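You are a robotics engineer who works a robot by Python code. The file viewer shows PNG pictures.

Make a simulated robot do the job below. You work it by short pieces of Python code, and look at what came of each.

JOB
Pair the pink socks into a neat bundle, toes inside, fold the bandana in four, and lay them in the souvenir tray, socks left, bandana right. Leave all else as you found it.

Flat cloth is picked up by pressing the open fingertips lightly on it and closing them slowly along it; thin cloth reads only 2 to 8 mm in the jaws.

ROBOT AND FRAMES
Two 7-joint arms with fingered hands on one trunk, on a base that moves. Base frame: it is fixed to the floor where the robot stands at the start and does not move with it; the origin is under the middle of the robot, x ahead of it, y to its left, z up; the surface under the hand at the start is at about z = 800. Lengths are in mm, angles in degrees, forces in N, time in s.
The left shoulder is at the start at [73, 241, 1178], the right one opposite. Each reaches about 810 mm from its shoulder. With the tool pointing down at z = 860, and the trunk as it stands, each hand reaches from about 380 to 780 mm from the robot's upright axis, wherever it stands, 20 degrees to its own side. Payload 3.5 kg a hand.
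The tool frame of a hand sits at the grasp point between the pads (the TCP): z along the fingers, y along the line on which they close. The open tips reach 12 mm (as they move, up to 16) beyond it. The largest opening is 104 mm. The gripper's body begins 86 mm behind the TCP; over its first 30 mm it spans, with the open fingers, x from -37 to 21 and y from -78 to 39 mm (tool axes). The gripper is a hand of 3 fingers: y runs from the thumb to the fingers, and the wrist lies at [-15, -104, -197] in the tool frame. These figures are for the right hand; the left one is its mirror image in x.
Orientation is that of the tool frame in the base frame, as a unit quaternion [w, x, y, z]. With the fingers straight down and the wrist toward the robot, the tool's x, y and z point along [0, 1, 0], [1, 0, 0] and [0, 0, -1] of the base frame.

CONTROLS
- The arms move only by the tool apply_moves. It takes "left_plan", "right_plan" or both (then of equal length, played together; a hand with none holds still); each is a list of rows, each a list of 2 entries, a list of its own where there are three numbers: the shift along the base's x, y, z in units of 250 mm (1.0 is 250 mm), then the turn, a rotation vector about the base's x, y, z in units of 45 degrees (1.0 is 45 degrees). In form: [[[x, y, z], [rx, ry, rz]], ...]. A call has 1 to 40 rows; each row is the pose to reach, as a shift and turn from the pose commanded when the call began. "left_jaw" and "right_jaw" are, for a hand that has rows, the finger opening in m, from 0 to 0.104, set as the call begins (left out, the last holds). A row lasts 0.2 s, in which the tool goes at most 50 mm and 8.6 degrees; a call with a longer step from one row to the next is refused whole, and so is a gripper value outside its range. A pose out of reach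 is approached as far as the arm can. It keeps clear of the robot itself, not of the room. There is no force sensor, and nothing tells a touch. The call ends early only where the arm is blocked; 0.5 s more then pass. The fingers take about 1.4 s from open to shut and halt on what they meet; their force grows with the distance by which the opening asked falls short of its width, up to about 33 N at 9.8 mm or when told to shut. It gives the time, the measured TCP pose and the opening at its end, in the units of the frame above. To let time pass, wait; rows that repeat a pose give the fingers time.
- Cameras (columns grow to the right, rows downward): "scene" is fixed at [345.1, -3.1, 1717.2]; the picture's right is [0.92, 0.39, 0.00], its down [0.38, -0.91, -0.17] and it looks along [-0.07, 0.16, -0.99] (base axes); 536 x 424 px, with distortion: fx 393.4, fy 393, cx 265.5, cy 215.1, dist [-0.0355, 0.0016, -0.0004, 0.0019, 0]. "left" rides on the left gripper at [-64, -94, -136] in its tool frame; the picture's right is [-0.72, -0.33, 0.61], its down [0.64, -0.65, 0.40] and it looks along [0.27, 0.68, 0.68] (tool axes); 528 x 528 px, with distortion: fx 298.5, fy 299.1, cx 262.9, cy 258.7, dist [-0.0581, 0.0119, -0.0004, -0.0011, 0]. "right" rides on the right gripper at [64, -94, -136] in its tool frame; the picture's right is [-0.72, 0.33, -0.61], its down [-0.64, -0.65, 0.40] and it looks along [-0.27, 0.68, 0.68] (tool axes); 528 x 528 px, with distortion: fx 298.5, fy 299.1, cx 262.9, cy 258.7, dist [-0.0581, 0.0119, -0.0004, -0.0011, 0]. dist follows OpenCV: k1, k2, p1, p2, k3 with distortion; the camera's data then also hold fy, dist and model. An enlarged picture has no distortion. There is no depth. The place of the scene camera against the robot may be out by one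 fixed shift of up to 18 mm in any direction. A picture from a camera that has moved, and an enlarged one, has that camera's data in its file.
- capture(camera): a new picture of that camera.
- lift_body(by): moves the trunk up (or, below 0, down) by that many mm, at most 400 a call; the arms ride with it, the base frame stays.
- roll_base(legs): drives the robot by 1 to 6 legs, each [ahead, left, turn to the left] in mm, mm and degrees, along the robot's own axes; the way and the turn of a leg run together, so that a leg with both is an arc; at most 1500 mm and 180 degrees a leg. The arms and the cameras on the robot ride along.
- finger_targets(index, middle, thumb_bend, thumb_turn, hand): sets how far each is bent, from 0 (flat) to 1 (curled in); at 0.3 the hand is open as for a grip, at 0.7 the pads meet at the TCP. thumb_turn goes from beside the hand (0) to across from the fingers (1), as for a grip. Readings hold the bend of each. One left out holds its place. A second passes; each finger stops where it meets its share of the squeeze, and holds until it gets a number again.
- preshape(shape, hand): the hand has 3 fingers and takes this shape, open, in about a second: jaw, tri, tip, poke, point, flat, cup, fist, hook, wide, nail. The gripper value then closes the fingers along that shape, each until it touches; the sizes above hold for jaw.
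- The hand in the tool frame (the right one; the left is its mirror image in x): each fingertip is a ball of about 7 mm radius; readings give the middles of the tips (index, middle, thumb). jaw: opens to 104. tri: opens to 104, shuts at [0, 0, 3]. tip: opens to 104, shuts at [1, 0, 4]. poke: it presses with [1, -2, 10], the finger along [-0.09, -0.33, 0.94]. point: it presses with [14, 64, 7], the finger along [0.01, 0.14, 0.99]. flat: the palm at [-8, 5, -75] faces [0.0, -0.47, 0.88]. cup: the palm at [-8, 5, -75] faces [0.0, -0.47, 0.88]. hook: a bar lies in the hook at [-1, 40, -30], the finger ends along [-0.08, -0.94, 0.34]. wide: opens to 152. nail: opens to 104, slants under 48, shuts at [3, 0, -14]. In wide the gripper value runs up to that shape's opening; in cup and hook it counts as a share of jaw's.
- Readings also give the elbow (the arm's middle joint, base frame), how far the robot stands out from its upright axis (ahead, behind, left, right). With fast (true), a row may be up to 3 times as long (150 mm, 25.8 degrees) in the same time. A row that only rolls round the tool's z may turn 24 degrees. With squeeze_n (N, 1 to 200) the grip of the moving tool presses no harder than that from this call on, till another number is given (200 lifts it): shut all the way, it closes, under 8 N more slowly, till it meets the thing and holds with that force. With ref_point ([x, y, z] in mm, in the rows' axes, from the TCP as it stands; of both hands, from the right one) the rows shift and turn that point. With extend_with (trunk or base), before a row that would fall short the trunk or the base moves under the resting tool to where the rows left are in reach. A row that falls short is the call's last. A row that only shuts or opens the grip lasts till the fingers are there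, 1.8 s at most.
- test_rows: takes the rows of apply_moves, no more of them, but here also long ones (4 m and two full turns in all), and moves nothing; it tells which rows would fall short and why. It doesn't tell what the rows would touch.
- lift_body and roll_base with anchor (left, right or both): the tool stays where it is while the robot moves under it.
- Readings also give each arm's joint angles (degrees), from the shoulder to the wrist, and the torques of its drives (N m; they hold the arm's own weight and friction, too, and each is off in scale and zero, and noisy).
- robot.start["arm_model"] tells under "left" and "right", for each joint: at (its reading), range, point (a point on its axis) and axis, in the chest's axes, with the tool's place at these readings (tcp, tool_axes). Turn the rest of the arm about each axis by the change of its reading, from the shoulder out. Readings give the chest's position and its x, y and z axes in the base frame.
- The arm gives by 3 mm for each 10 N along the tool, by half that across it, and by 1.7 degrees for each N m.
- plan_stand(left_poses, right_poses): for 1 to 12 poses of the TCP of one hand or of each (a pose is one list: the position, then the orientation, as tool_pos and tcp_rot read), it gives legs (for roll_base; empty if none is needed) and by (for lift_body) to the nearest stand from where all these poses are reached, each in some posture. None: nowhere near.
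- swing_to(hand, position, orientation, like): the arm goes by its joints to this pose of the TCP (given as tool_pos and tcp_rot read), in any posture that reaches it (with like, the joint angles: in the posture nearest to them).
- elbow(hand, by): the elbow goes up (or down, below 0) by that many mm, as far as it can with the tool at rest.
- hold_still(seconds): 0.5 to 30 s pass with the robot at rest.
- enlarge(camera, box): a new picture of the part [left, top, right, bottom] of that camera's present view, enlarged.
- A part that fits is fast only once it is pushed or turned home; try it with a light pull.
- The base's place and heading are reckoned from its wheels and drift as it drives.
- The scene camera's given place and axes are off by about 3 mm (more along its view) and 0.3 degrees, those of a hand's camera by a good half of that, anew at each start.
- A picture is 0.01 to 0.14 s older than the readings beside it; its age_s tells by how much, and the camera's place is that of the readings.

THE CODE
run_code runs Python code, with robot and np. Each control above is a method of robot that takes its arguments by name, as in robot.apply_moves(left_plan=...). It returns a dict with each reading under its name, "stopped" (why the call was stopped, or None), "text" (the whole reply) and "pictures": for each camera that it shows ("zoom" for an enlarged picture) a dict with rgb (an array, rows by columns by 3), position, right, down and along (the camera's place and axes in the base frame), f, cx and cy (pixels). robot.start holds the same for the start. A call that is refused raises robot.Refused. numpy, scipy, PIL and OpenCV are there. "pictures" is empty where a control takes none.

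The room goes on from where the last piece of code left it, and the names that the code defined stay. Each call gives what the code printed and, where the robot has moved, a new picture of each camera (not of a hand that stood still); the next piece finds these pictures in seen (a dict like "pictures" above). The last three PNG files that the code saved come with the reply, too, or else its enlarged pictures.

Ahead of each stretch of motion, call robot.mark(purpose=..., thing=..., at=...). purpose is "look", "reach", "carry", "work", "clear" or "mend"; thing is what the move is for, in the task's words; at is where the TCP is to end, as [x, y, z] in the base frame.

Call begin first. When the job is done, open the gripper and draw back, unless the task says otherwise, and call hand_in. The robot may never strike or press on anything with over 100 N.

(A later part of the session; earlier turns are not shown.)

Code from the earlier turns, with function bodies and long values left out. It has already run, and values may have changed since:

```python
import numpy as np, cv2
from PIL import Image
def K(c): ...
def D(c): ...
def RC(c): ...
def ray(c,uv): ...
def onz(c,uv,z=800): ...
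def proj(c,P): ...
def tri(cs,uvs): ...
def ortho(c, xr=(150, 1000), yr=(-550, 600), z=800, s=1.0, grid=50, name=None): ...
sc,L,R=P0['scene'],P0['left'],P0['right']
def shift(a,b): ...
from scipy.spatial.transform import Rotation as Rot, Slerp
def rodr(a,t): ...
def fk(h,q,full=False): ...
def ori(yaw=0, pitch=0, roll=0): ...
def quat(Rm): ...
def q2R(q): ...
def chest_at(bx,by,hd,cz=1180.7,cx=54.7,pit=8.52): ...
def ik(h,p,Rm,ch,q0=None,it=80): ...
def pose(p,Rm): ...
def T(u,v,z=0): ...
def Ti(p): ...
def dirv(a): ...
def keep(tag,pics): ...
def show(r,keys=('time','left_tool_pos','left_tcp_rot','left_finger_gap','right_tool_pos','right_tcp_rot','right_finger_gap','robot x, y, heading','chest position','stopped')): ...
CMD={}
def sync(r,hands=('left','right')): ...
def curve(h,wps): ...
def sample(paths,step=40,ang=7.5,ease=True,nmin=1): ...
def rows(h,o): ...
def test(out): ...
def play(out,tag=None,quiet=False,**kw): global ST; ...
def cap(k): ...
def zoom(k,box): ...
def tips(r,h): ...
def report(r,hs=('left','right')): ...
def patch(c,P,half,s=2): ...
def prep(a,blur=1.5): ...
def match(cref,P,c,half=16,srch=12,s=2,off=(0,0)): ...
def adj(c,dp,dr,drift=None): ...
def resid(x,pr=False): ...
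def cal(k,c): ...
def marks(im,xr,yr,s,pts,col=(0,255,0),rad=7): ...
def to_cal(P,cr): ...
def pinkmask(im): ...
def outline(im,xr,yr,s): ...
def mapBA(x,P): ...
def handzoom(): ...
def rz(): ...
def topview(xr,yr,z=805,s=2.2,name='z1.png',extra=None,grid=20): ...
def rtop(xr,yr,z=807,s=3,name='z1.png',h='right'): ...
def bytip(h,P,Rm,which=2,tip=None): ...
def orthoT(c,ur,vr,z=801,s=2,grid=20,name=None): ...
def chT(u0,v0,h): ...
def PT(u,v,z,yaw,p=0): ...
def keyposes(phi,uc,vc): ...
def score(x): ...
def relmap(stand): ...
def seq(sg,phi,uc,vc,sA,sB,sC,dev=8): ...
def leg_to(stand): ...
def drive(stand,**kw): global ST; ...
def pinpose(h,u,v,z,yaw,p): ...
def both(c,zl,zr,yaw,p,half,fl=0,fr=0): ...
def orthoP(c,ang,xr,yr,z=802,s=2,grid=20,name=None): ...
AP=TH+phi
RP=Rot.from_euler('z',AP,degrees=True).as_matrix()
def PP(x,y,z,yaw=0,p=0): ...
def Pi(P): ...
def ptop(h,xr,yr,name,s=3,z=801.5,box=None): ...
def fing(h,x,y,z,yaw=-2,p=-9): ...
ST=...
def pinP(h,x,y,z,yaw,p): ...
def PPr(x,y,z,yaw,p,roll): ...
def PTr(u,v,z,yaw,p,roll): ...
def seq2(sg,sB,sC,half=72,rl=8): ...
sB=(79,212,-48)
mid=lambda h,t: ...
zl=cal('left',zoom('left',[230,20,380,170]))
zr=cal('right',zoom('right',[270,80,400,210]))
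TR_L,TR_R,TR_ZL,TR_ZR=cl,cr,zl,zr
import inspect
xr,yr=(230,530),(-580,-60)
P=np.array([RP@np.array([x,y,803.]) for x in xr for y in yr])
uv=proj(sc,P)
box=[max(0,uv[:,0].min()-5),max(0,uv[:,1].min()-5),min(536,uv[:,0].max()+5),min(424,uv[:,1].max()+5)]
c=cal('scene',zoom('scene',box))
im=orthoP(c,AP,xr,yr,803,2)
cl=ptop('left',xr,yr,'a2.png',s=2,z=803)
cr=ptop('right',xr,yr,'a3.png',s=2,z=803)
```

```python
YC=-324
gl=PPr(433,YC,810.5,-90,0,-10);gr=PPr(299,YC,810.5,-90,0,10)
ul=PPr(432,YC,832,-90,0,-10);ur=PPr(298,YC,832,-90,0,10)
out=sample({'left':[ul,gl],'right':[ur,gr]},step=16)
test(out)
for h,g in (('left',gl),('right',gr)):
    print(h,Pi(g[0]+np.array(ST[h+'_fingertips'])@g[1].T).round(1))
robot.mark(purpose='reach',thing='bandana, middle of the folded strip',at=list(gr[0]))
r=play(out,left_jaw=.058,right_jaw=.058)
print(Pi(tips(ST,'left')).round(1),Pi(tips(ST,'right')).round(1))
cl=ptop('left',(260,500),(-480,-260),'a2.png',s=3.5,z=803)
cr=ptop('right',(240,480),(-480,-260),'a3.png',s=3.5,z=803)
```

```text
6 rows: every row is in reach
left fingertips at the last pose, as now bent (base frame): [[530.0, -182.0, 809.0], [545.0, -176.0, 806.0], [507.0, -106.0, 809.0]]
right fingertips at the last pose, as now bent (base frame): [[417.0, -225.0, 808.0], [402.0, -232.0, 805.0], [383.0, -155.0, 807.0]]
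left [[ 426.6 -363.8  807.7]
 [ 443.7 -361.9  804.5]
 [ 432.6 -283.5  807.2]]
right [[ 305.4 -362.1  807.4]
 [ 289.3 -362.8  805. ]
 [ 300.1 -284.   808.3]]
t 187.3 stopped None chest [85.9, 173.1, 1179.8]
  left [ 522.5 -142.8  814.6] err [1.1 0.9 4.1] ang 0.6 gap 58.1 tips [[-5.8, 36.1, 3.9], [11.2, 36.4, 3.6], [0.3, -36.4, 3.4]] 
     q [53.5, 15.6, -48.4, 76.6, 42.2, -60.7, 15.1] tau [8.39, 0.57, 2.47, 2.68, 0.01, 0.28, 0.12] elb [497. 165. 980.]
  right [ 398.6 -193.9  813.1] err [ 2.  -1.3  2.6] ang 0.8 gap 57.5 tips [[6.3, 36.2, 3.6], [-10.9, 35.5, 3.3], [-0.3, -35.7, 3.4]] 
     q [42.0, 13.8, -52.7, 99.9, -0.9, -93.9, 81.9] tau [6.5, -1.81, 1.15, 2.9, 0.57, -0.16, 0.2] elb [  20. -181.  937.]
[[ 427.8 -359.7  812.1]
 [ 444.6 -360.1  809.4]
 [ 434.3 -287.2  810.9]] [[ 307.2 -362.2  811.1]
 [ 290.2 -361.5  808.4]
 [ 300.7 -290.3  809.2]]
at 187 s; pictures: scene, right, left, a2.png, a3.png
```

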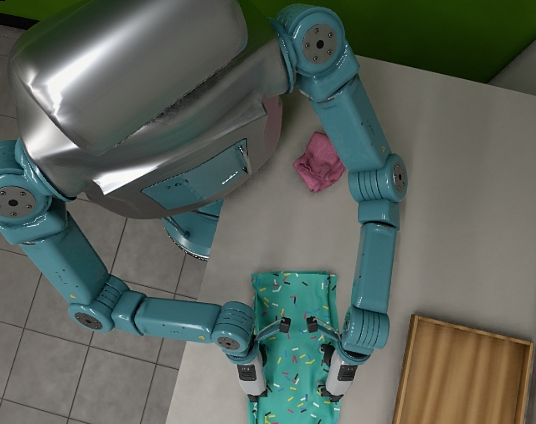

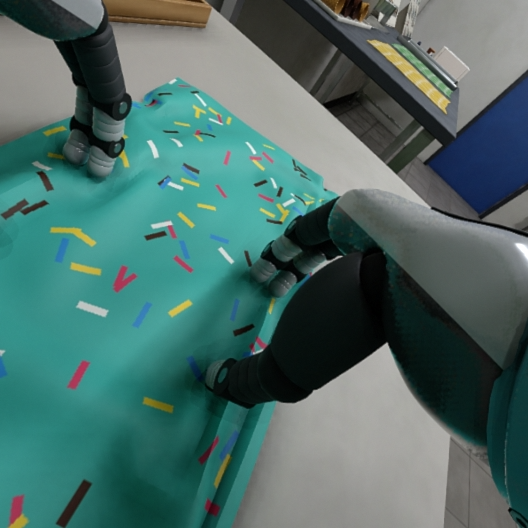

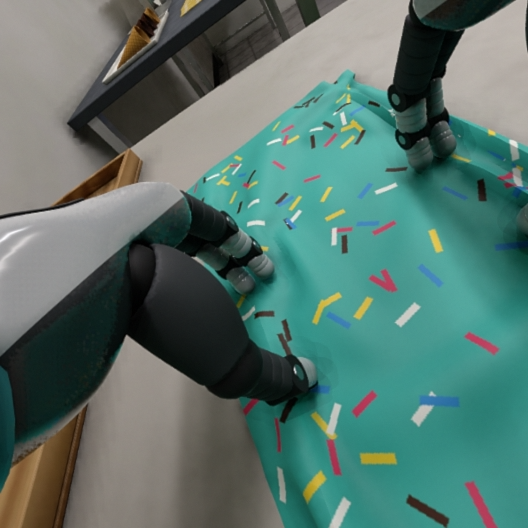

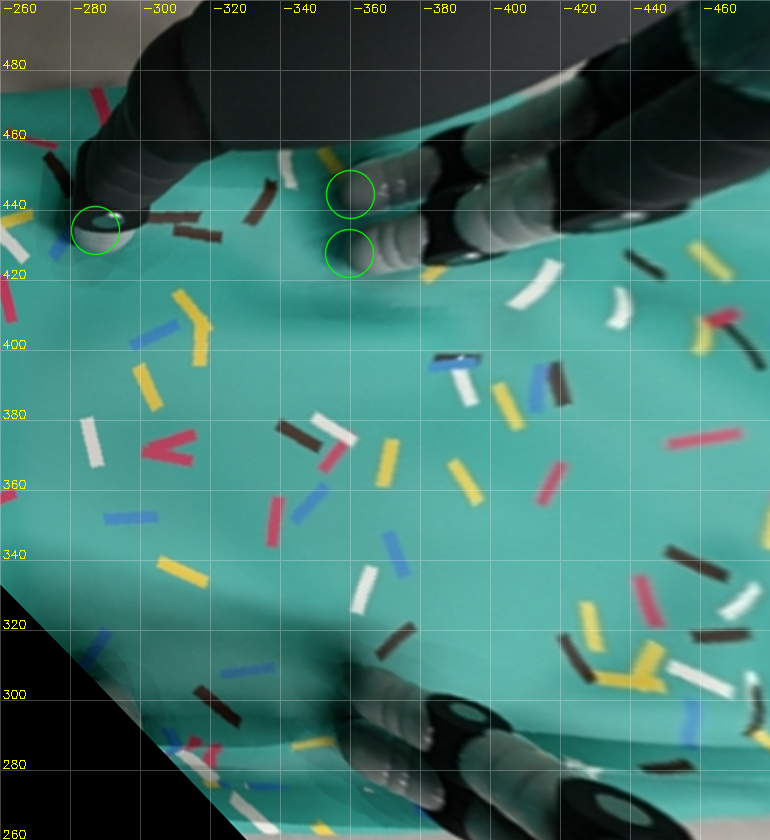

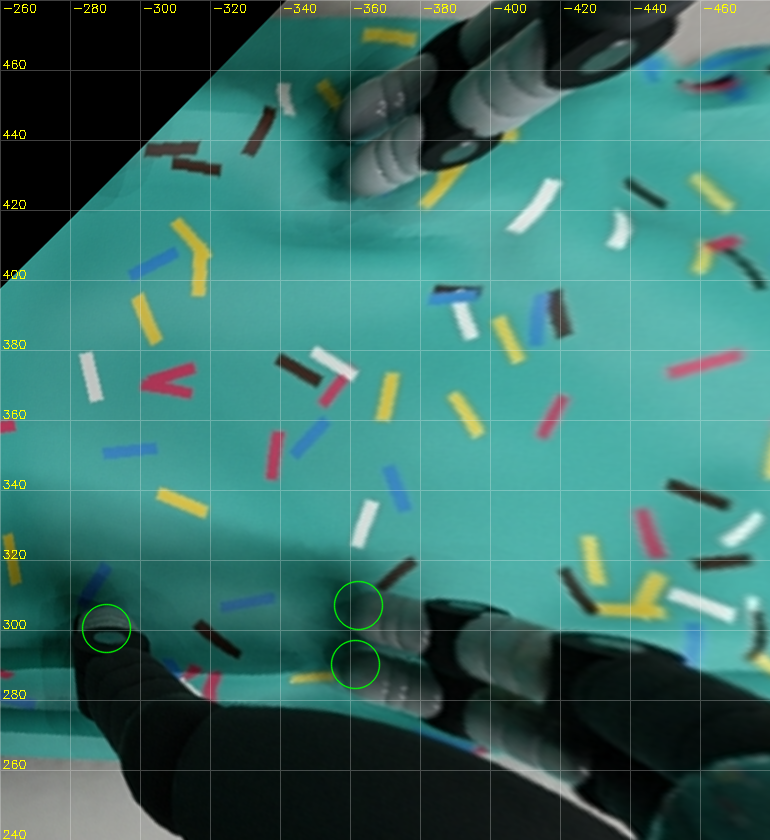

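```python
robot.mark(purpose='reach',thing='bandana, pinch along its centre line',at=list(PPr(299,YC-15,809,-90,0,10)[0]))
n=5
out={'left':[PPr(433,YC-15*(i+1)/n,809.5,-90,0,-10) for i in range(n)],'right':[PPr(299,YC+1-15*(i+1)/n,809,-90,0,10) for i in range(n)]}
r=play(out,left_jaw=.028,right_jaw=.028,squeeze_n=7)
print(Pi(tips(ST,'left')).round(1),Pi(tips(ST,'right')).round(1))
cl=ptop('left',(260,500),(-480,-260),'a2.png',s=3.5,z=803)
cr=ptop('right',(240,480),(-480,-260),'a3.png',s=3.5,z=803)
xr,yr=(230,530),(-440,-60)
P=np.array([RP@np.array([x,y,803.]) for x in xr for y in yr]);uv=proj(sc,P)
box=[max(0,uv[:,0].min()-5),max(0,uv[:,1].min()-5),min(536,uv[:,0].max()+5),min(424,uv[:,1].max()+5)]
c=cal('scene',zoom('scene',box));im=orthoP(c,AP,xr,yr,803,2);Image.fromarray(im).save('a1.png')
```

```text
t 188.9 stopped None chest [86.2, 173.0, 1179.5]
  left [ 527.7 -156.7  811.4] err [0.9 0.9 1.9] ang 0.4 gap 23.5 tips [[-5.4, 15.1, 3.4], [10.8, 16.6, 1.5], [-1.0, -15.0, 2.2]] 
     q [55.5, 13.0, -48.5, 71.1, 42.8, -59.3, 13.1] tau [9.57, -0.01, 2.56, 2.32, -0.08, 0.41, 0.03] elb [494. 151. 988.]
  right [ 402.2 -203.7  812. ] err [0.5 1.9 3. ] ang 0.4 gap 24.6 tips [[6.3, 16.0, 2.7], [-10.6, 17.4, 1.4], [1.0, -15.3, 2.1]] 
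     q [42.7, 14.0, -51.7, 98.0, 0.2, -92.2, 80.8] tau [8.63, -0.58, 2.54, 2.53, 0.03, -0.11, 0.11] elb [  22. -183.  942.]
[[ 428.2 -353.5  809.1]
 [ 444.5 -355.1  808.2]
 [ 432.8 -323.5  809.3]] [[ 306.8 -352.4  810.5]
 [ 290.  -353.8  808.8]
 [ 301.5 -321.1  810. ]]
at 190 s; pictures: scene, right, left, a2.png, a3.png, a1.png
```

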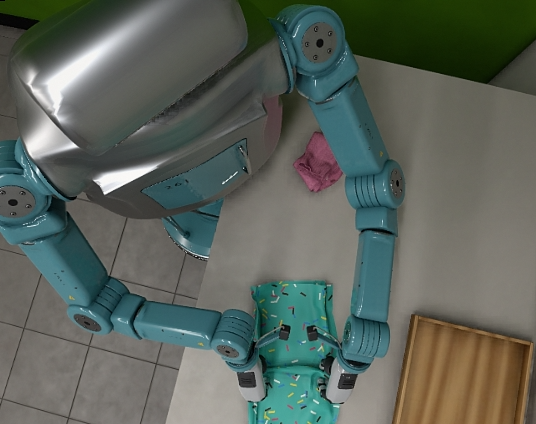

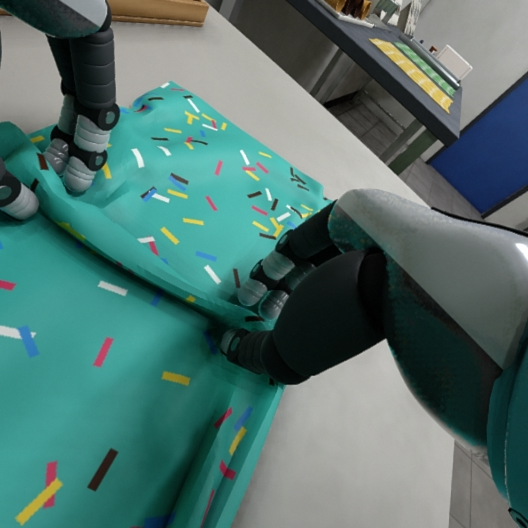

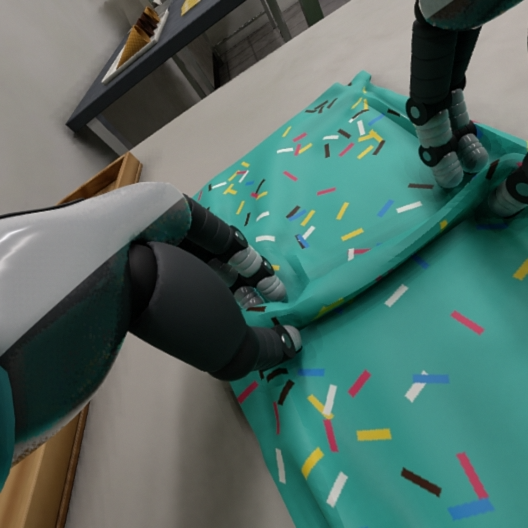

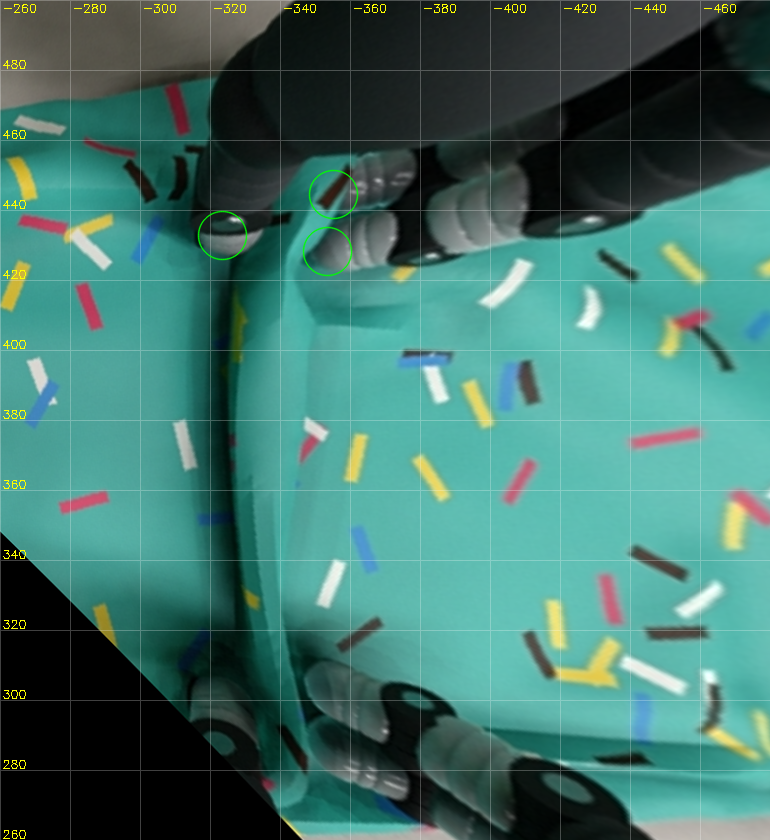

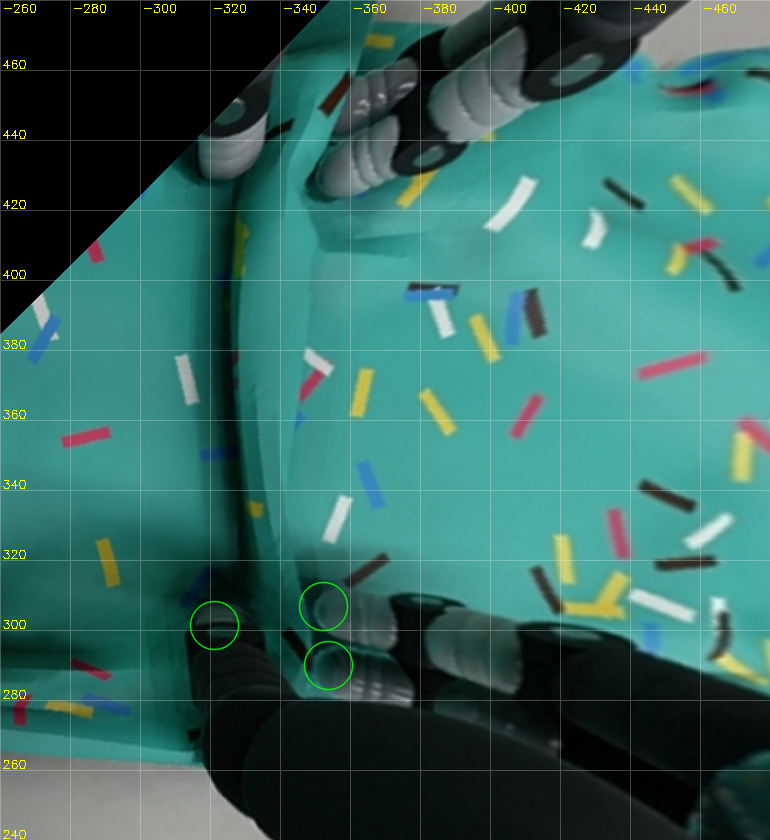

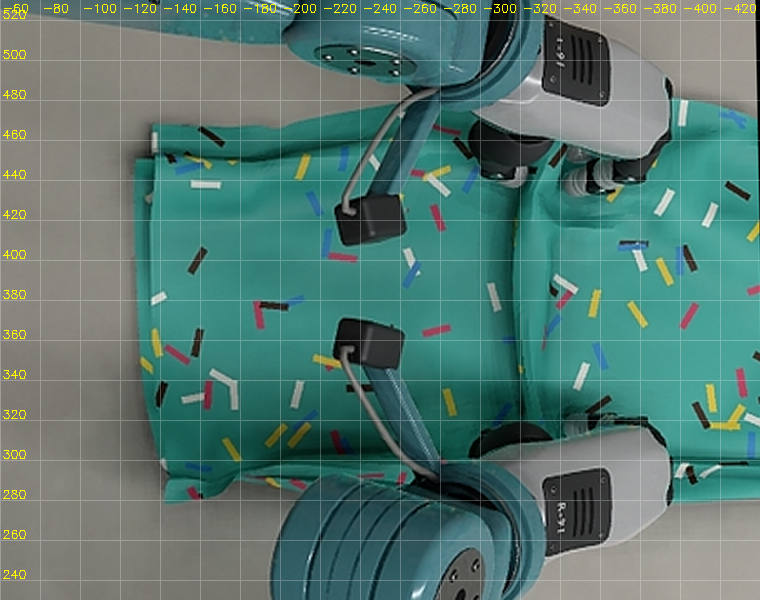

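```python
n=5
out={'left':[PPr(433,YC-15+3*(i+1)/n,809.5,-90,0,-10) for i in range(n)],'right':[PPr(299,YC-14+1*(i+1)/n,809,-90,0,10) for i in range(n)]}
r=play(out,left_jaw=0,right_jaw=0,squeeze_n=14)
print(Pi(tips(ST,'left')).round(1),Pi(tips(ST,'right')).round(1))
robot.mark(purpose='work',thing='bandana, lift by the centre line for the second fold',at=list(PPr(299,-336,880,-90,0,10)[0]))
out=sample({'left':[PPr(434,-336,880,-90,0,-10)],'right':[PPr(298,-336,880,-90,0,10)]},step=14)
r=play(out,squeeze_n=25)
xr,yr=(230,530),(-440,-60)
c=cal('scene',zoom('scene',box));im=orthoP(c,AP,xr,yr,803,2);Image.fromarray(im).save('a1.png')
```

```text
t 191.2 stopped None chest [86.2, 172.7, 1179.6]
  left [ 526.1 -154.7  811.8] err [0.4 0.1 2.3] ang 0.5 gap 7.3 tips [[-3.5, 7.0, 3.3], [11.1, 6.2, 1.9], [-1.3, -7.0, 0.7]] 
     q [55.2, 13.4, -48.5, 71.9, 42.7, -59.6, 13.4] tau [9.55, 0.46, 2.52, 2.7, 0.0, 0.12, 0.07] elb [496. 153. 985.]
  right [ 402.3 -204.1  812. ] err [1.  0.6 3. ] ang 0.4 gap 7.3 tips [[5.9, 6.2, 3.3], [-10.7, 7.1, 0.8], [0.5, -6.1, 1.1]] 
     q [42.7, 14.0, -51.7, 97.9, 0.2, -92.3, 80.8] tau [8.24, -2.55, 2.17, 3.73, 0.08, -0.07, 0.13] elb [  20. -187.  940.]
[[ 429.3 -343.   809.2]
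 [ 443.9 -342.3  808. ]
 [ 432.  -329.   811.3]] [[ 306.5 -343.   809.8]
 [ 289.7 -343.9  809.3]
 [ 300.8 -330.7  811. ]]
t 193.3 stopped None chest [86.5, 172.9, 1180.8]
  left [ 525.8 -154.1  880.4] err [-0.9  0.4  0.4] ang 0.5 gap 2.8 tips [[-4.8, 7.6, 4.1], [10.4, 4.7, 1.6], [-1.6, -5.6, 1.8]] 
     q [59.9, 14.7, -46.3, 79.1, 44.4, -69.3, 17.1] tau [10.91, 0.53, 3.28, 2.66, -0.15, 0.67, 0.03] elb [ 508.  144. 1005.]
  right [ 400.3 -203.9  879.4] err [ 0.2  0.2 -0.6] ang 0.2 gap 4.7 tips [[6.4, 6.7, 4.2], [-10.0, 6.4, 2.4], [0.2, -6.1, 0.4]] 
     q [48.2, 13.4, -48.9, 104.9, 4.6, -103.2, 78.1] tau [11.62, -1.9, 4.05, 3.93, -0.52, 0.1, 0.14] elb [  37. -200.  960.]
at 194 s; pictures: scene, right, left, a1.png
```

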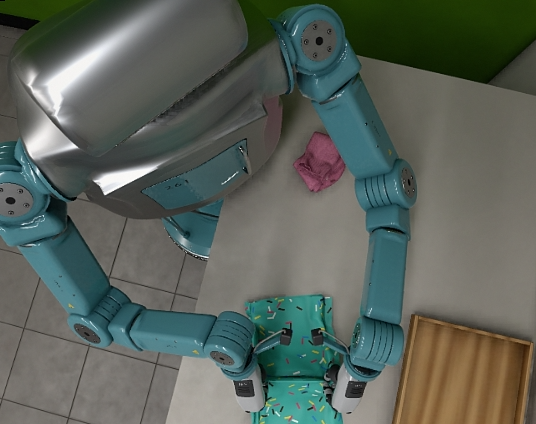

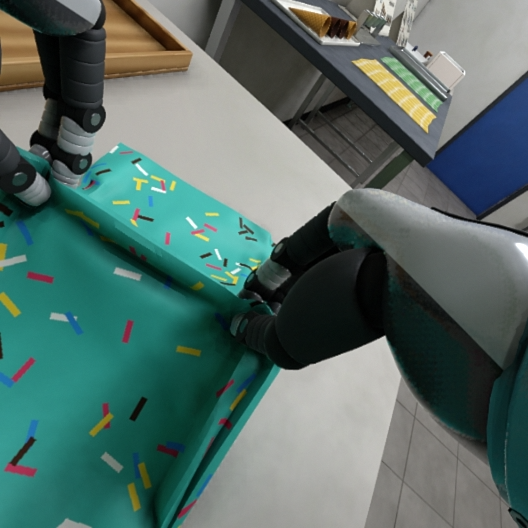

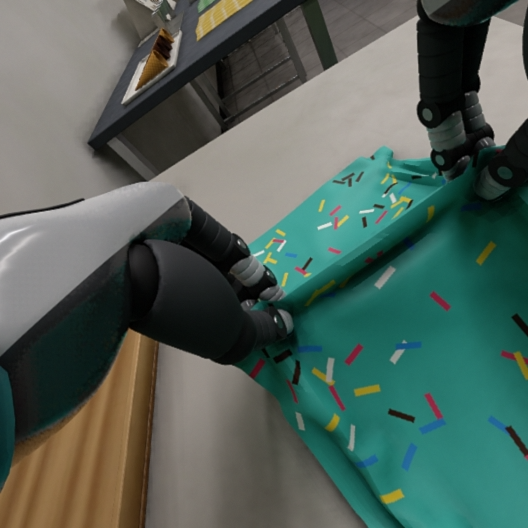

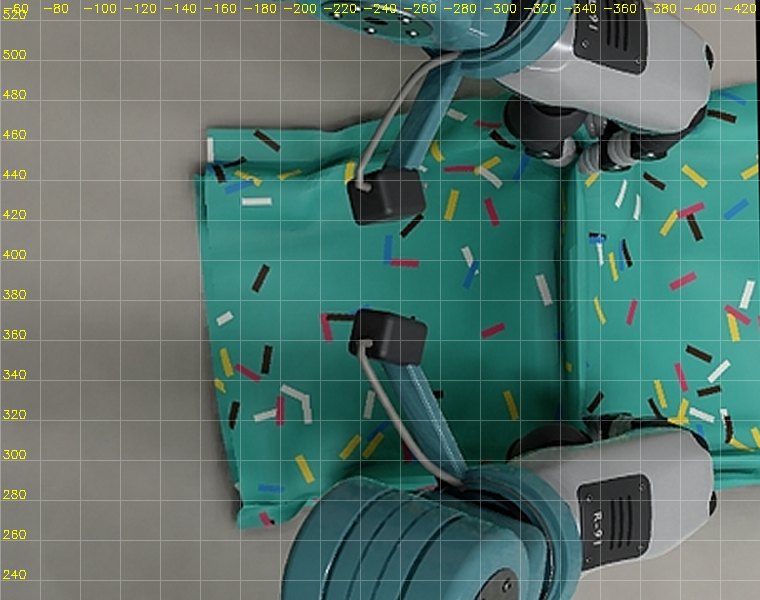

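```python
print(type(TR_ZL),TR_ZL.keys() if isinstance(TR_ZL,dict) else '')
P,e=tri([TR_ZL,TR_ZR],[(93,205),(237,183)]);print('far right inner floor',Ti(P).round(),e)
P,e=tri([TR_ZL,TR_ZR],[(78,168),(268,153)]);print('far right rim',Ti(P).round(),e)
print('near right bottom',Ti(onz(TR_ZL,[(468,152)],800)).round(),'rim',Ti(onz(TR_ZL,[(455,93)],833)).round())
cr=cal('right',cap('right'));cl=cal('left',cap('left'))
print(Ti(onz(cr,[(189,70)],800)).round(),Ti(onz(cr,[(191,52)],833)).round())
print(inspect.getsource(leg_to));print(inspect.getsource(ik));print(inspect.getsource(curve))
out=sample({'left':[PPr(434,-336,1035,-90,12,-10)],'right':[PPr(298,-336,1035,-90,12,10)]},step=30)
test(out)
```

```text
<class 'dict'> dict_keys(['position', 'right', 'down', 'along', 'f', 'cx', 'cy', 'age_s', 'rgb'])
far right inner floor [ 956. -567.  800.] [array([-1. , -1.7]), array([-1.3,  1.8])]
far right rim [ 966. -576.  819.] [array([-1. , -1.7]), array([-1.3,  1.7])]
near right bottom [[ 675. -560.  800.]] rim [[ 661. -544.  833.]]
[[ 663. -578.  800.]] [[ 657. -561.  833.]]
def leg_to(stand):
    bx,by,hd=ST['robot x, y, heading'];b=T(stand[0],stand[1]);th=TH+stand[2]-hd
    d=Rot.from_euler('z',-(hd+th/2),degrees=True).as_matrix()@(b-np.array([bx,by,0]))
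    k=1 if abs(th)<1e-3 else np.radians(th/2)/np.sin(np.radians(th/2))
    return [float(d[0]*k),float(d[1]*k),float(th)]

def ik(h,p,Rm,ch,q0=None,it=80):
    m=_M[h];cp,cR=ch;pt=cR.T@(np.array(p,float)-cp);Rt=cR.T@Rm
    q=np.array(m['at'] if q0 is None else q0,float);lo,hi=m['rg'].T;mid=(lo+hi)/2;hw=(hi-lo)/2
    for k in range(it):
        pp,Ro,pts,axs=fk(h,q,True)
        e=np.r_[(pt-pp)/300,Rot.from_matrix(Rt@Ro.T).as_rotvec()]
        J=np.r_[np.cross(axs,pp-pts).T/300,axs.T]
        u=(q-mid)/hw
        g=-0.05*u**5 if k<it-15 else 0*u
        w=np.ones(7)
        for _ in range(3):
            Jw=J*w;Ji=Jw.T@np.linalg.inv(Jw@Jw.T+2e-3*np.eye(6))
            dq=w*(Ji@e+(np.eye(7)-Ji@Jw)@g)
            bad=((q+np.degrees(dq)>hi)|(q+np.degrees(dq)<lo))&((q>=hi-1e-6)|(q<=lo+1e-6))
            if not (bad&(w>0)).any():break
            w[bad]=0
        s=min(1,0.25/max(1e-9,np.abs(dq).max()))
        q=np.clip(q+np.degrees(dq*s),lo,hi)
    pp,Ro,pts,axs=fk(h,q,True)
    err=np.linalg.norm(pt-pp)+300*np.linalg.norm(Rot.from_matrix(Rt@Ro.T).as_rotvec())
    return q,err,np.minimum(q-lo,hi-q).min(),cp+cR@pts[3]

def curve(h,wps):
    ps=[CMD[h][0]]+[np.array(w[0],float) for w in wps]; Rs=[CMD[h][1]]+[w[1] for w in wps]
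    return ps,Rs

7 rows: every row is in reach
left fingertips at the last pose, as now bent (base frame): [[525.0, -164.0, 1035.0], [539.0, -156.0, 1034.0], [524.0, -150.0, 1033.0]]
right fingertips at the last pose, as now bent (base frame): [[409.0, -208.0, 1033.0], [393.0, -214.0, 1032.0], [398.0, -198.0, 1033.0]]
at 198 s; pictures: scene
```

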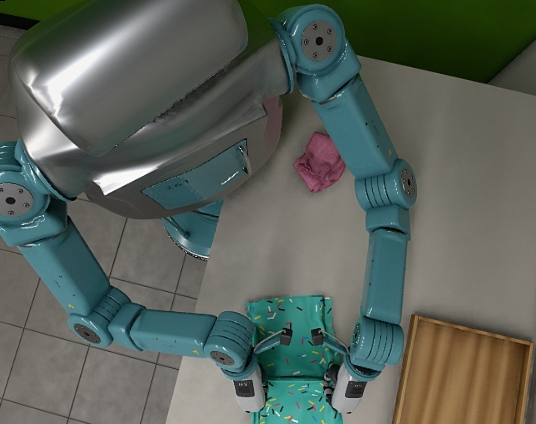

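```python
for z in (700,800,900):
    print(z,Ti(onz(cr,[(428,166),(465,80),(300,30)],z)).round().tolist())
bx,by,hd=ST['robot x, y, heading']
def RB(a,l,z,yaw,p,roll):
    bx,by,hd=ST['robot x, y, heading'];Rz=Rot.from_euler('z',hd,degrees=True).as_matrix()
    return Rz@np.array([a,l,z],float)+np.array([bx,by,0]),ori(hd+yaw,p,roll)
def pair(a,l,z,yaw,p,half=68,F=None):
    F=F or RB
    d=np.array([-np.sin(np.radians(yaw)),np.cos(np.radians(yaw))])*half
    return F(a+d[0],l+d[1],z,yaw,p,-10),F(a-d[0],l-d[1],z,yaw,p,10)
mid=(CMD['left'][0]+CMD['right'][0])/2
m=Rot.from_euler('z',-hd,degrees=True).as_matrix()@(mid-np.array([bx,by,0]));print(m,AP-90-hd)
y0=AP-90-hd
W=[pair(m[0],m[1],940,y0,3),pair(m[0],m[1],1000,y0+2,9),pair(m[0]+6,m[1]+6,1040,y0+12,16),pair(m[0]+20,-5,1052,0,22)]
out=sample({'left':[w[0] for w in W],'right':[w[1] for w in W]},step=26,ang=5)
test(out)
print([round(float(np.linalg.norm(a[0]-b[0])),1) for a,b in zip(out['left'],out['right'])])
camo={'left':np.array([-64,-94,-136]),'right':np.array([64,-94,-136])}
print([round(float(np.linalg.norm(a[0]+a[1]@camo['left']-b[0]-b[1]@camo['right'])),1) for a,b in zip(out['left'],out['right'])])
```

```text
700 [[147.0, -1505.0, 700.0], [-190.0, -8662.0, 700.0], [973.0, -1735.0, 700.0]]
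800 [[218.0, -1095.0, 800.0], [-16.0, -6062.0, 800.0], [791.0, -1254.0, 800.0]]
900 [[289.0, -684.0, 900.0], [158.0, -3463.0, 900.0], [609.0, -774.0, 900.0]]
[568.38922144 -22.12226409 880.        ] -27.999999999999993
12 rows: every row is in reach
left fingertips at the last pose, as now bent (base frame): [[537.0, -137.0, 1054.0], [546.0, -124.0, 1052.0], [530.0, -125.0, 1050.0]]
right fingertips at the last pose, as now bent (base frame): [[456.0, -230.0, 1052.0], [444.0, -243.0, 1051.0], [442.0, -227.0, 1049.0]]
[136.0, 136.0, 136.0, 135.9, 135.9, 136.1, 136.0, 136.0, 135.9, 135.8, 135.9, 136.0]
[57.2, 57.2, 57.2, 57.0, 57.0, 57.3, 57.2, 57.2, 57.1, 57.0, 57.0, 57.2]
at 203 s; pictures: scene
```

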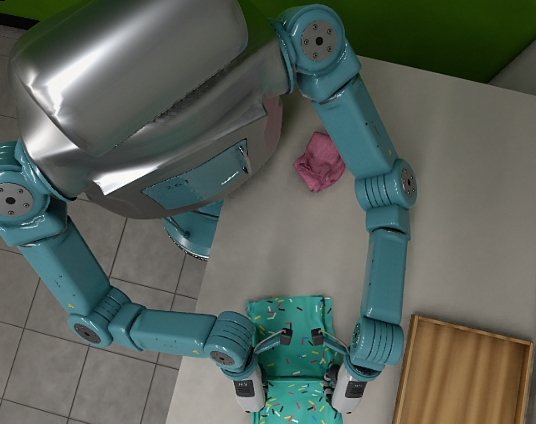

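```python
robot.mark(purpose='work',thing='bandana, second fold in the air',at=list(out['right'][-1][0]))
r=play(out)
```

```text
t 206.2 stopped None chest [86.5, 172.8, 1180.9]
  left [ 534.3 -128.  1053.4] err [ 0.4 -0.3  1.4] ang 0.3 gap 3.2 tips [[-4.8, 7.6, 4.1], [10.4, 4.7, 1.6], [0.6, -6.0, 2.0]] 
     q [63.2, 18.0, -44.2, 112.4, 15.0, -90.1, 53.6] tau [9.95, 0.08, 3.42, 1.88, -0.64, 0.71, 0.05] elb [ 529.  152. 1024.]
  right [ 446.  -230.6 1051.2] err [ 0.6  0.3 -0.8] ang 0.2 gap 0.0 tips [[7.7, 7.0, 4.3], [-11.1, 3.5, 1.7], [2.0, -5.3, 2.5]] 
     q [70.0, 25.6, -53.2, 113.3, 20.8, -86.8, 62.9] tau [12.37, -0.4, 5.31, 2.33, -0.6, 0.47, 0.2] elb [  23. -277. 1059.]
at 206 s; pictures: scene, right, left
```

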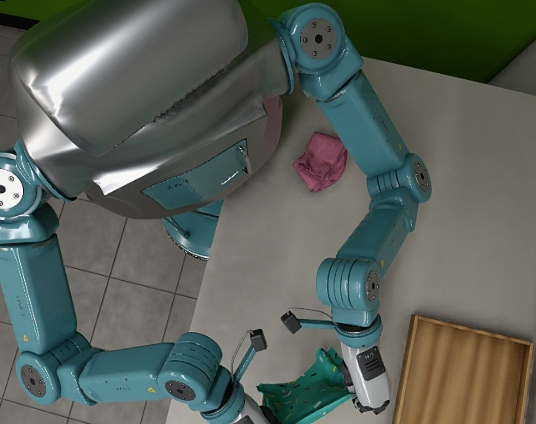

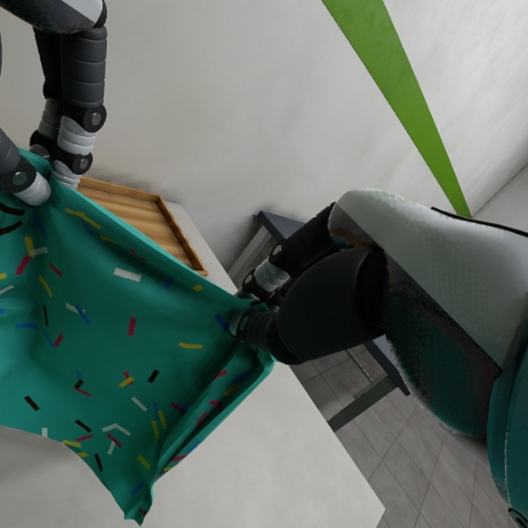

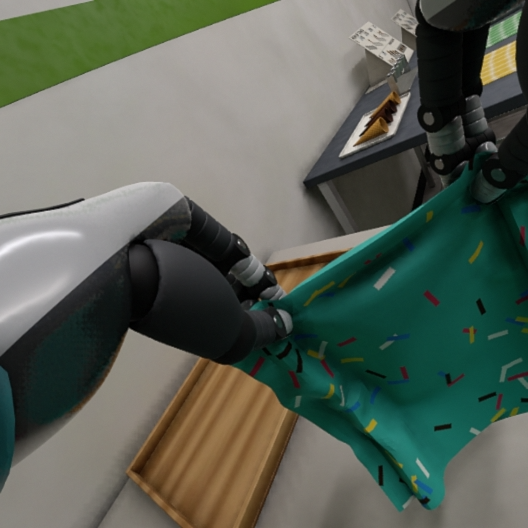

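```python
zs=cal('scene',zoom('scene',[230,320,400,424]));Image.fromarray(zs['rgb']).save('a1.png')
cr=cal('right',cap('right'));cl=cal('left',cap('left'))
Image.fromarray(cr['rgb']).resize((1056,1056),Image.BICUBIC).save('a2.png');Image.fromarray(cl['rgb']).resize((1056,1056),Image.BICUBIC).save('a3.png')
print(zs['rgb'].shape)
```

```text
(421, 536, 3)
at 208 s; pictures: a1.png, a2.png, a3.png
```

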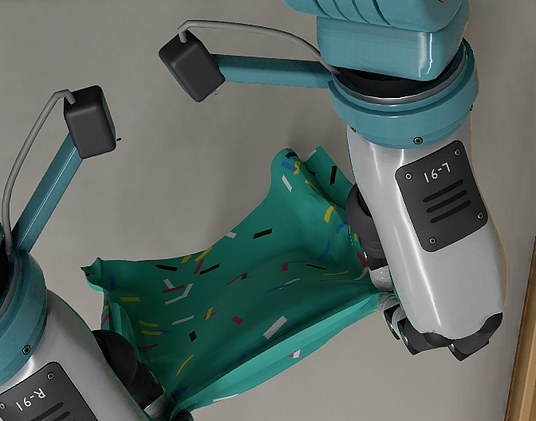

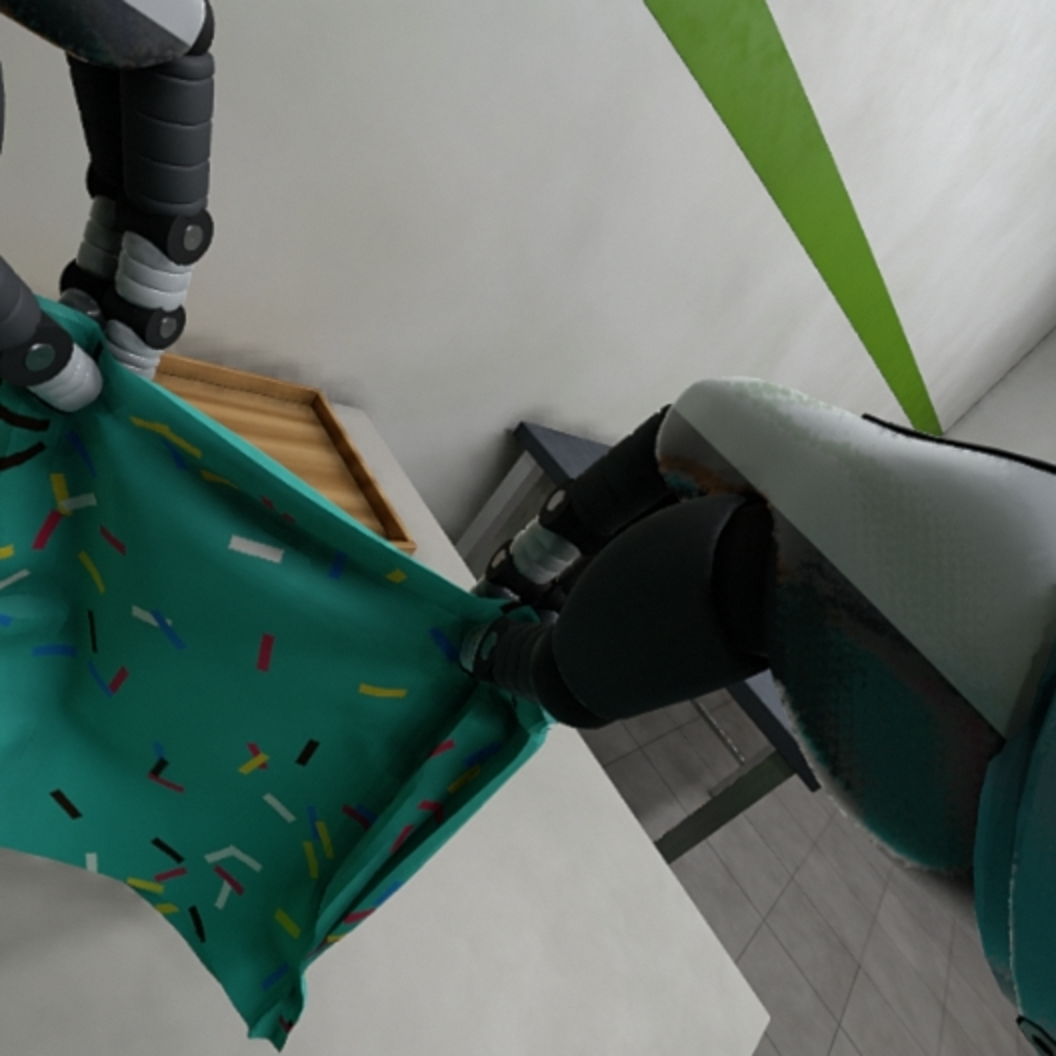

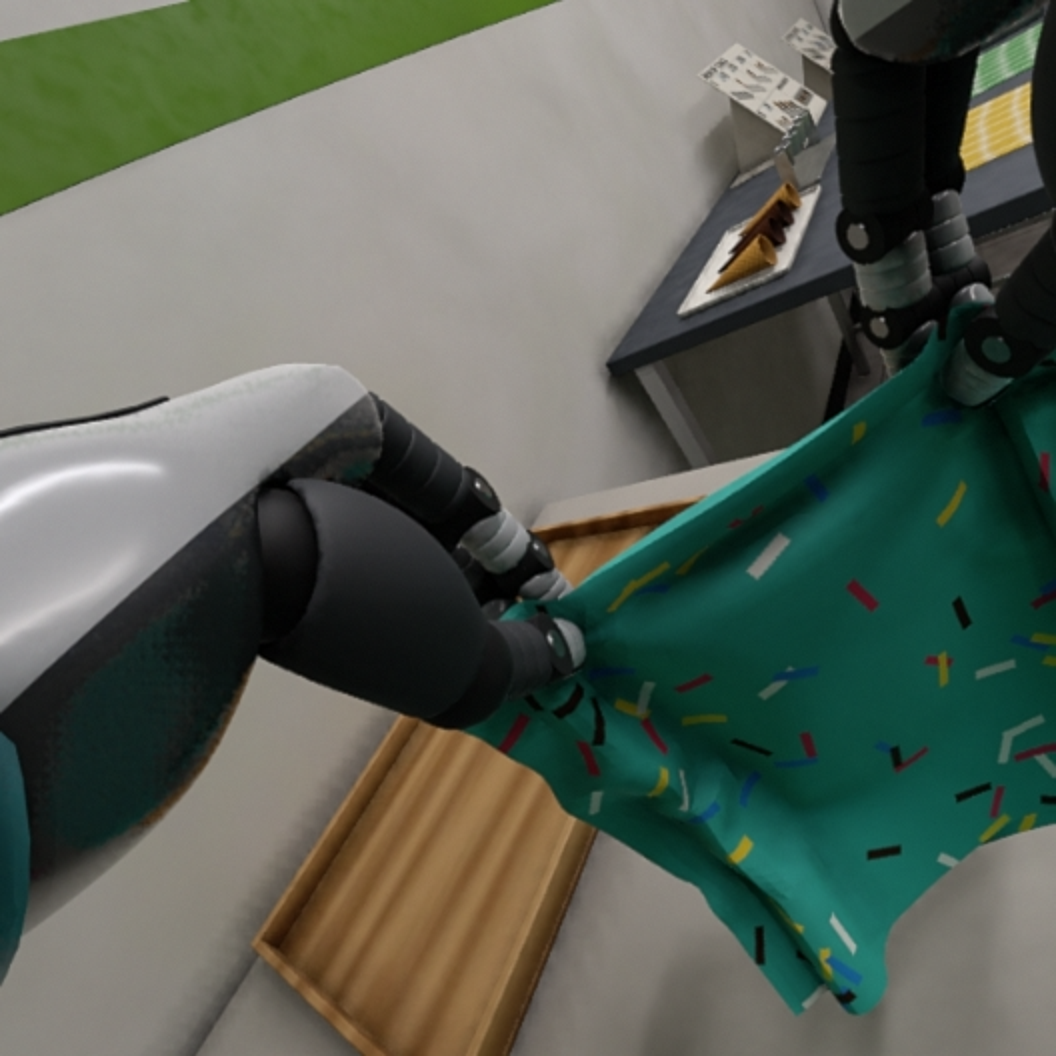

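```python
bx,by,hd=ST['robot x, y, heading'];Rr=Rot.from_euler('z',-hd,degrees=True).as_matrix()
mid=(np.array(ST['left_tool_pos'])+np.array(ST['right_tool_pos']))/2
rel=lambda P:(Rr@(P-mid)).round()
for n,a,b in [('dark',(66,803),(884,852)),('chev',(235,852),(1025,728)),('redV',(160,778),(903,765)),('white edge',(91,862),(949,861)),('yellow edge',(146,885),(994,828)),('blue',(54,650),(795,763)),('red',(266,652),(862,595)),('white top',(256,548),(768,556))]:
    P,e=tri([cr,cl],[np.array(a)/2-.25,np.array(b)/2-.25]);print(n,rel(P),e)
z2=dict(zs);z2['position']=np.array(zs['position'])+RP@np.array([-10,-6.5,0])
for n,c,a,b in [('R corner',cr,(281,1050),(83,269)),('L corner',cl,(800,1015),(322,147)),('L bulge',cl,(860,1012),(287,150)),('dark',cl,(884,852),(263,233))]:
    P,e=tri([c,z2],[np.array(a)/2-.25,b]);print(n,rel(P),e)
print('tray near right rim',Ti(onz(cr,[(207.5,274)],826)).round(),'far right rim',Ti(onz(cr,[(159.5,194.5)],826)).round())
print('tray far left rim',Ti(onz(cl,[(126.5,471.5)],826)).round())
for z in (815,820,825,830,835): print(z,Ti(onz(cr,[(207.5,273.5),(159.5,194.5)],z)).round().tolist(),Ti(onz(cl,[(126.5,471.5)],z)).round())
```

```text
dark [ -13.   21. -164.] [array([-0.6,  0.7]), array([-0.5, -0.8])]
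chev [ -18.  -41. -130.] [array([-0.8,  1.2]), array([-1. , -1.2])]
redV [  -2.   -3. -139.] [array([-0.6,  0.9]), array([-0.7, -0.9])]
white edge [ -17.    2. -183.] [array([-0.6,  0.9]), array([-0.7, -0.9])]
yellow edge [ -13.  -20. -188.] [array([-0.4,  0.6]), array([-0.5, -0.6])]
blue [-36.  30. -56.] [array([-0.9,  1. ]), array([-0.7, -1.1])]
red [ -9. -13. -45.] [array([-0.3,  0.5]), array([-0.4, -0.5])]
white top [ -5.   4. -17.] [array([-0.4,  0.5]), array([-0.4, -0.5])]
R corner [ -43.  -95. -180.] [array([-0.7, -1.8]), array([-1.9, -0.5])]
L corner [ -36.   83. -194.] [array([-0.1, -0. ]), array([-0.,  0.])]
L bulge [ -47.   61. -183.] [array([-0. , -0.1]), array([ 0. , -0.1])]
dark [ -12.   21. -167.] [array([-0.3,  0. ]), array([-0.3,  0. ])]
tray near right rim [[ 659. -569.  826.]] far right rim [[ 931. -578.  826.]]
tray far left rim [[937. -79. 826.]]
815 [[671.0, -584.0, 815.0], [951.0, -592.0, 815.0]] [[956. -78. 815.]]
820 [[666.0, -578.0, 820.0], [942.0, -586.0, 820.0]] [[947. -78. 820.]]
825 [[661.0, -571.0, 825.0], [933.0, -579.0, 825.0]] [[939. -79. 825.]]
830 [[656.0, -565.0, 830.0], [924.0, -573.0, 830.0]] [[930. -80. 830.]]
835 [[651.0, -559.0, 835.0], [915.0, -567.0, 835.0]] [[921. -81. 835.]]
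at 208 s; pictures: none, as the robot has not moved
```

```python
def lay(uw,v,ue,p0=45,p1=30,z0=1003,F=None):
    F=F or PTr
    W=[(uw-60,1045,p0-6),(uw,1016,p0),(uw-3,z0,p0),(uw-50,z0-10,p0),(uw-100,z0-48,p0-3),(uw-160,z0-108,p1+5),(ue+8,850,p1),(ue,828,p1)]
    return [pair(u,v,z,0,p,F=F) for u,z,p in W]
for u0 in (80,95):
  for p0 in (38,48):
    f=relmap((u0,-451,0))
    W=lay(928,-451,712,p0)
    out={'left':[f(*w[0]) for w in W],'right':[f(*w[1]) for w in W]}
    print(u0,p0);test(out)
```

```text
80 38
8 rows: left hand would fall short: row 2, 3 (row 2: the arm is stretched; short by 15.0 mm and 1.0 degrees; another posture of the arm reaches the last pose; with extend_with the robot looks for a place from which the rows are in reach)
right hand would fall short: row 2, 3 (row 2: the arm is stretched; short by 14.0 mm and 1.0 degrees; another posture of the arm reaches the last pose; with extend_with the robot looks for a place from which the rows are in reach)
left fingertips at the last pose, as now bent (base frame): [[573.0, -162.0, 831.0], [582.0, -148.0, 829.0], [567.0, -150.0, 825.0]]
right fingertips at the last pose, as now bent (base frame): [[493.0, -255.0, 828.0], [479.0, -267.0, 827.0], [480.0, -253.0, 824.0]]
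80 48
8 rows: left hand would fall short: row 2, 3 (row 2: the arm is stretched; short by 8.0 mm and 1.0 degrees; another posture of the arm reaches the last pose; with extend_with the robot looks for a place from which the rows are in reach)
right hand would fall short: row 2, 3 (row 2: the arm is stretched; short by 7.0 mm and 1.0 degrees; another posture of the arm reaches the last pose; with extend_with the robot looks for a place from which the rows are in reach)
left fingertips at the last pose, as now bent (base frame): [[573.0, -162.0, 831.0], [582.0, -148.0, 829.0], [567.0, -150.0, 825.0]]
right fingertips at the last pose, as now bent (base frame): [[493.0, -255.0, 828.0], [479.0, -267.0, 827.0], [480.0, -253.0, 824.0]]
95 38
8 rows: every row is in reach
left fingertips at the last pose, as now bent (base frame): [[562.0, -152.0, 831.0], [571.0, -138.0, 829.0], [556.0, -140.0, 825.0]]
right fingertips at the last pose, as now bent (base frame): [[481.0, -245.0, 828.0], [468.0, -257.0, 827.0], [468.0, -243.0, 824.0]]
95 48
8 rows: every row is in reach
left fingertips at the last pose, as now bent (base frame): [[562.0, -152.0, 831.0], [571.0, -138.0, 829.0], [556.0, -140.0, 825.0]]
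right fingertips at the last pose, as now bent (base frame): [[481.0, -245.0, 828.0], [468.0, -257.0, 827.0], [468.0, -243.0, 824.0]]
at 208 s; pictures: scene
```

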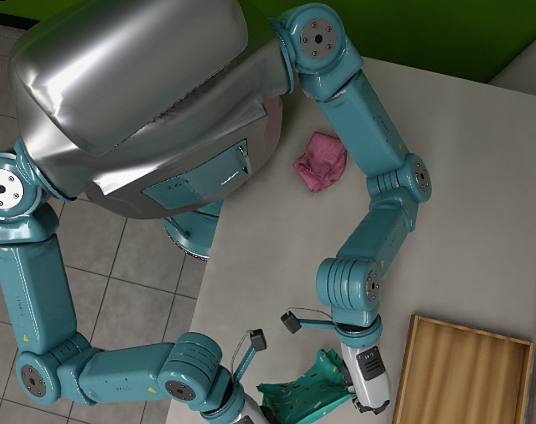

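```python
robot.mark(purpose='carry',thing='bandana to the right half of the souvenir tray',at=list(T(683,-524,1052)))
r=drive((95,-451,0))
print(Ti(np.array(ST['left_tool_pos'])).round(1),Ti(np.array(ST['right_tool_pos'])).round(1))
```

```text
[297.3208155637694, -599.6265248938896, 50.0]
base [124.3, -373.7, 4.9] [  62. -389.    0.] -4.5
t 216.4 stopped stopped in leg 1: the robot was blocked (the scanner: something stands in the base's way); the commanded pose is now the measured one chest [177.1, -369.4, 1180.8]
  left [ 706.6 -262.  1052.5] err [ 1.4 -1.3  0.5] ang 0.4 gap 3.2 tips [[-4.8, 7.6, 4.1], [10.9, 4.3, 3.0], [0.6, -6.0, 2.0]] 
     q [63.2, 18.0, -44.2, 112.4, 15.1, -90.0, 53.5] tau [9.53, 0.45, 3.45, 2.04, -0.76, 0.62, 0.07] elb [ 411. -100. 1024.]
  right [ 717.4 -397.4 1052.7] err [ 0.6 -1.2  0.7] ang 0.4 gap 0.0 tips [[6.3, 6.7, 4.5], [-11.1, 3.5, 1.7], [-0.5, -5.0, 2.1]] 
     q [70.1, 25.5, -53.2, 113.3, 20.8, -86.8, 62.9] tau [12.65, -0.1, 5.31, 2.21, -0.61, 0.34, 0.16] elb [ 362. -762. 1060.]
[ 654.3 -373.9 1052.5] [ 642.9 -509.2 1052.7]
at 216 s; pictures: scene, right, left
```

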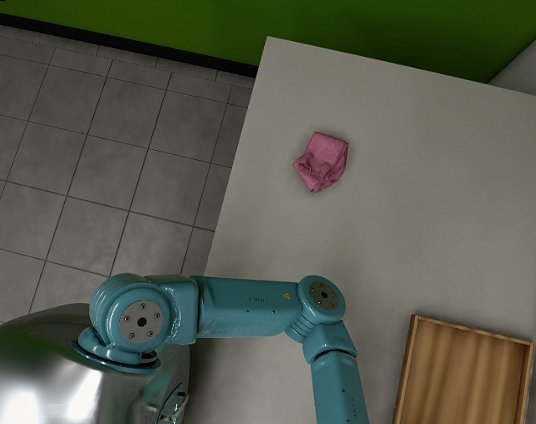

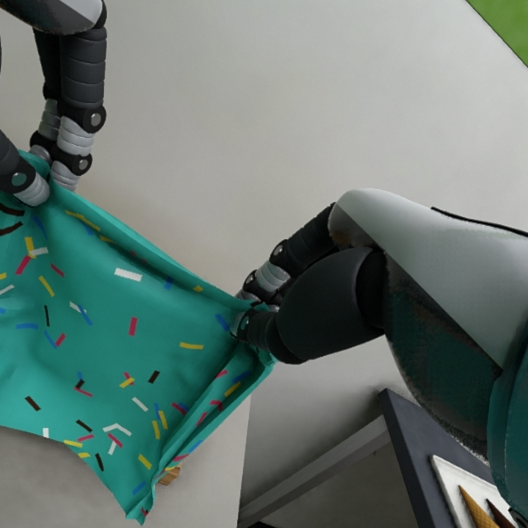

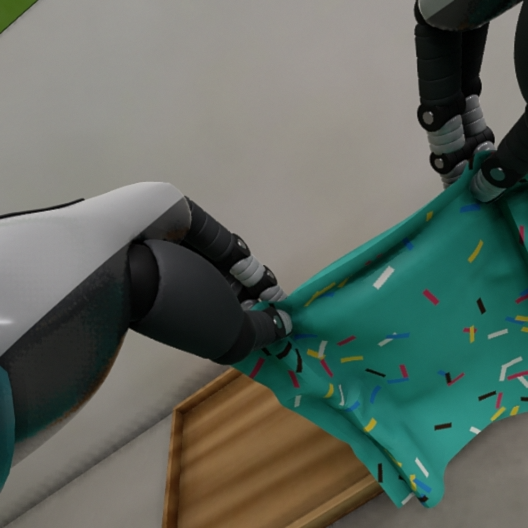

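```python
sync(ST)
cr=cal('right',cap('right'));cl=cal('left',cap('left'))
Image.fromarray(cl['rgb'][330:528,130:460]).resize((1320,792),Image.BICUBIC).save('a2.png')
Image.fromarray(cr['rgb'][380:528,100:280]).resize((900,740),Image.BICUBIC).save('a3.png')
for z in (820,826,832): print(z,Ti(onz(cl,[(174.5,408)],z)).round())
print(Ti(onz(cl,[(0,528),(160,425),(80,478)],800)).round())
print(Ti(onz(cr,[(238,527),(250,400)],800)).round())
print({k:ST[k] for k in ('stands out','trunk travel left (down, up)','chest position','chest axes')})
```

```text
820 [[939. -63. 820.]]
826 [[931. -69. 826.]]
832 [[923. -76. 832.]]
[[966. 461. 800.]
 [947.  -8. 800.]
 [952. 210. 800.]]
[[ 646. -657.  800.]
 [ 808. -655.  800.]]
{'stands out': [625.0, 240.0, 383.0, 421.0], 'trunk travel left (down, up)': [-274.0, 480.0], 'chest position': [177.1, -369.4, 1180.8], 'chest axes': [[0.9853, 0.0841, -0.1489], [-0.0851, 0.9964, 0.0], [0.1484, 0.0127, 0.9889]]}
at 216 s; pictures: a2.png, a3.png
```

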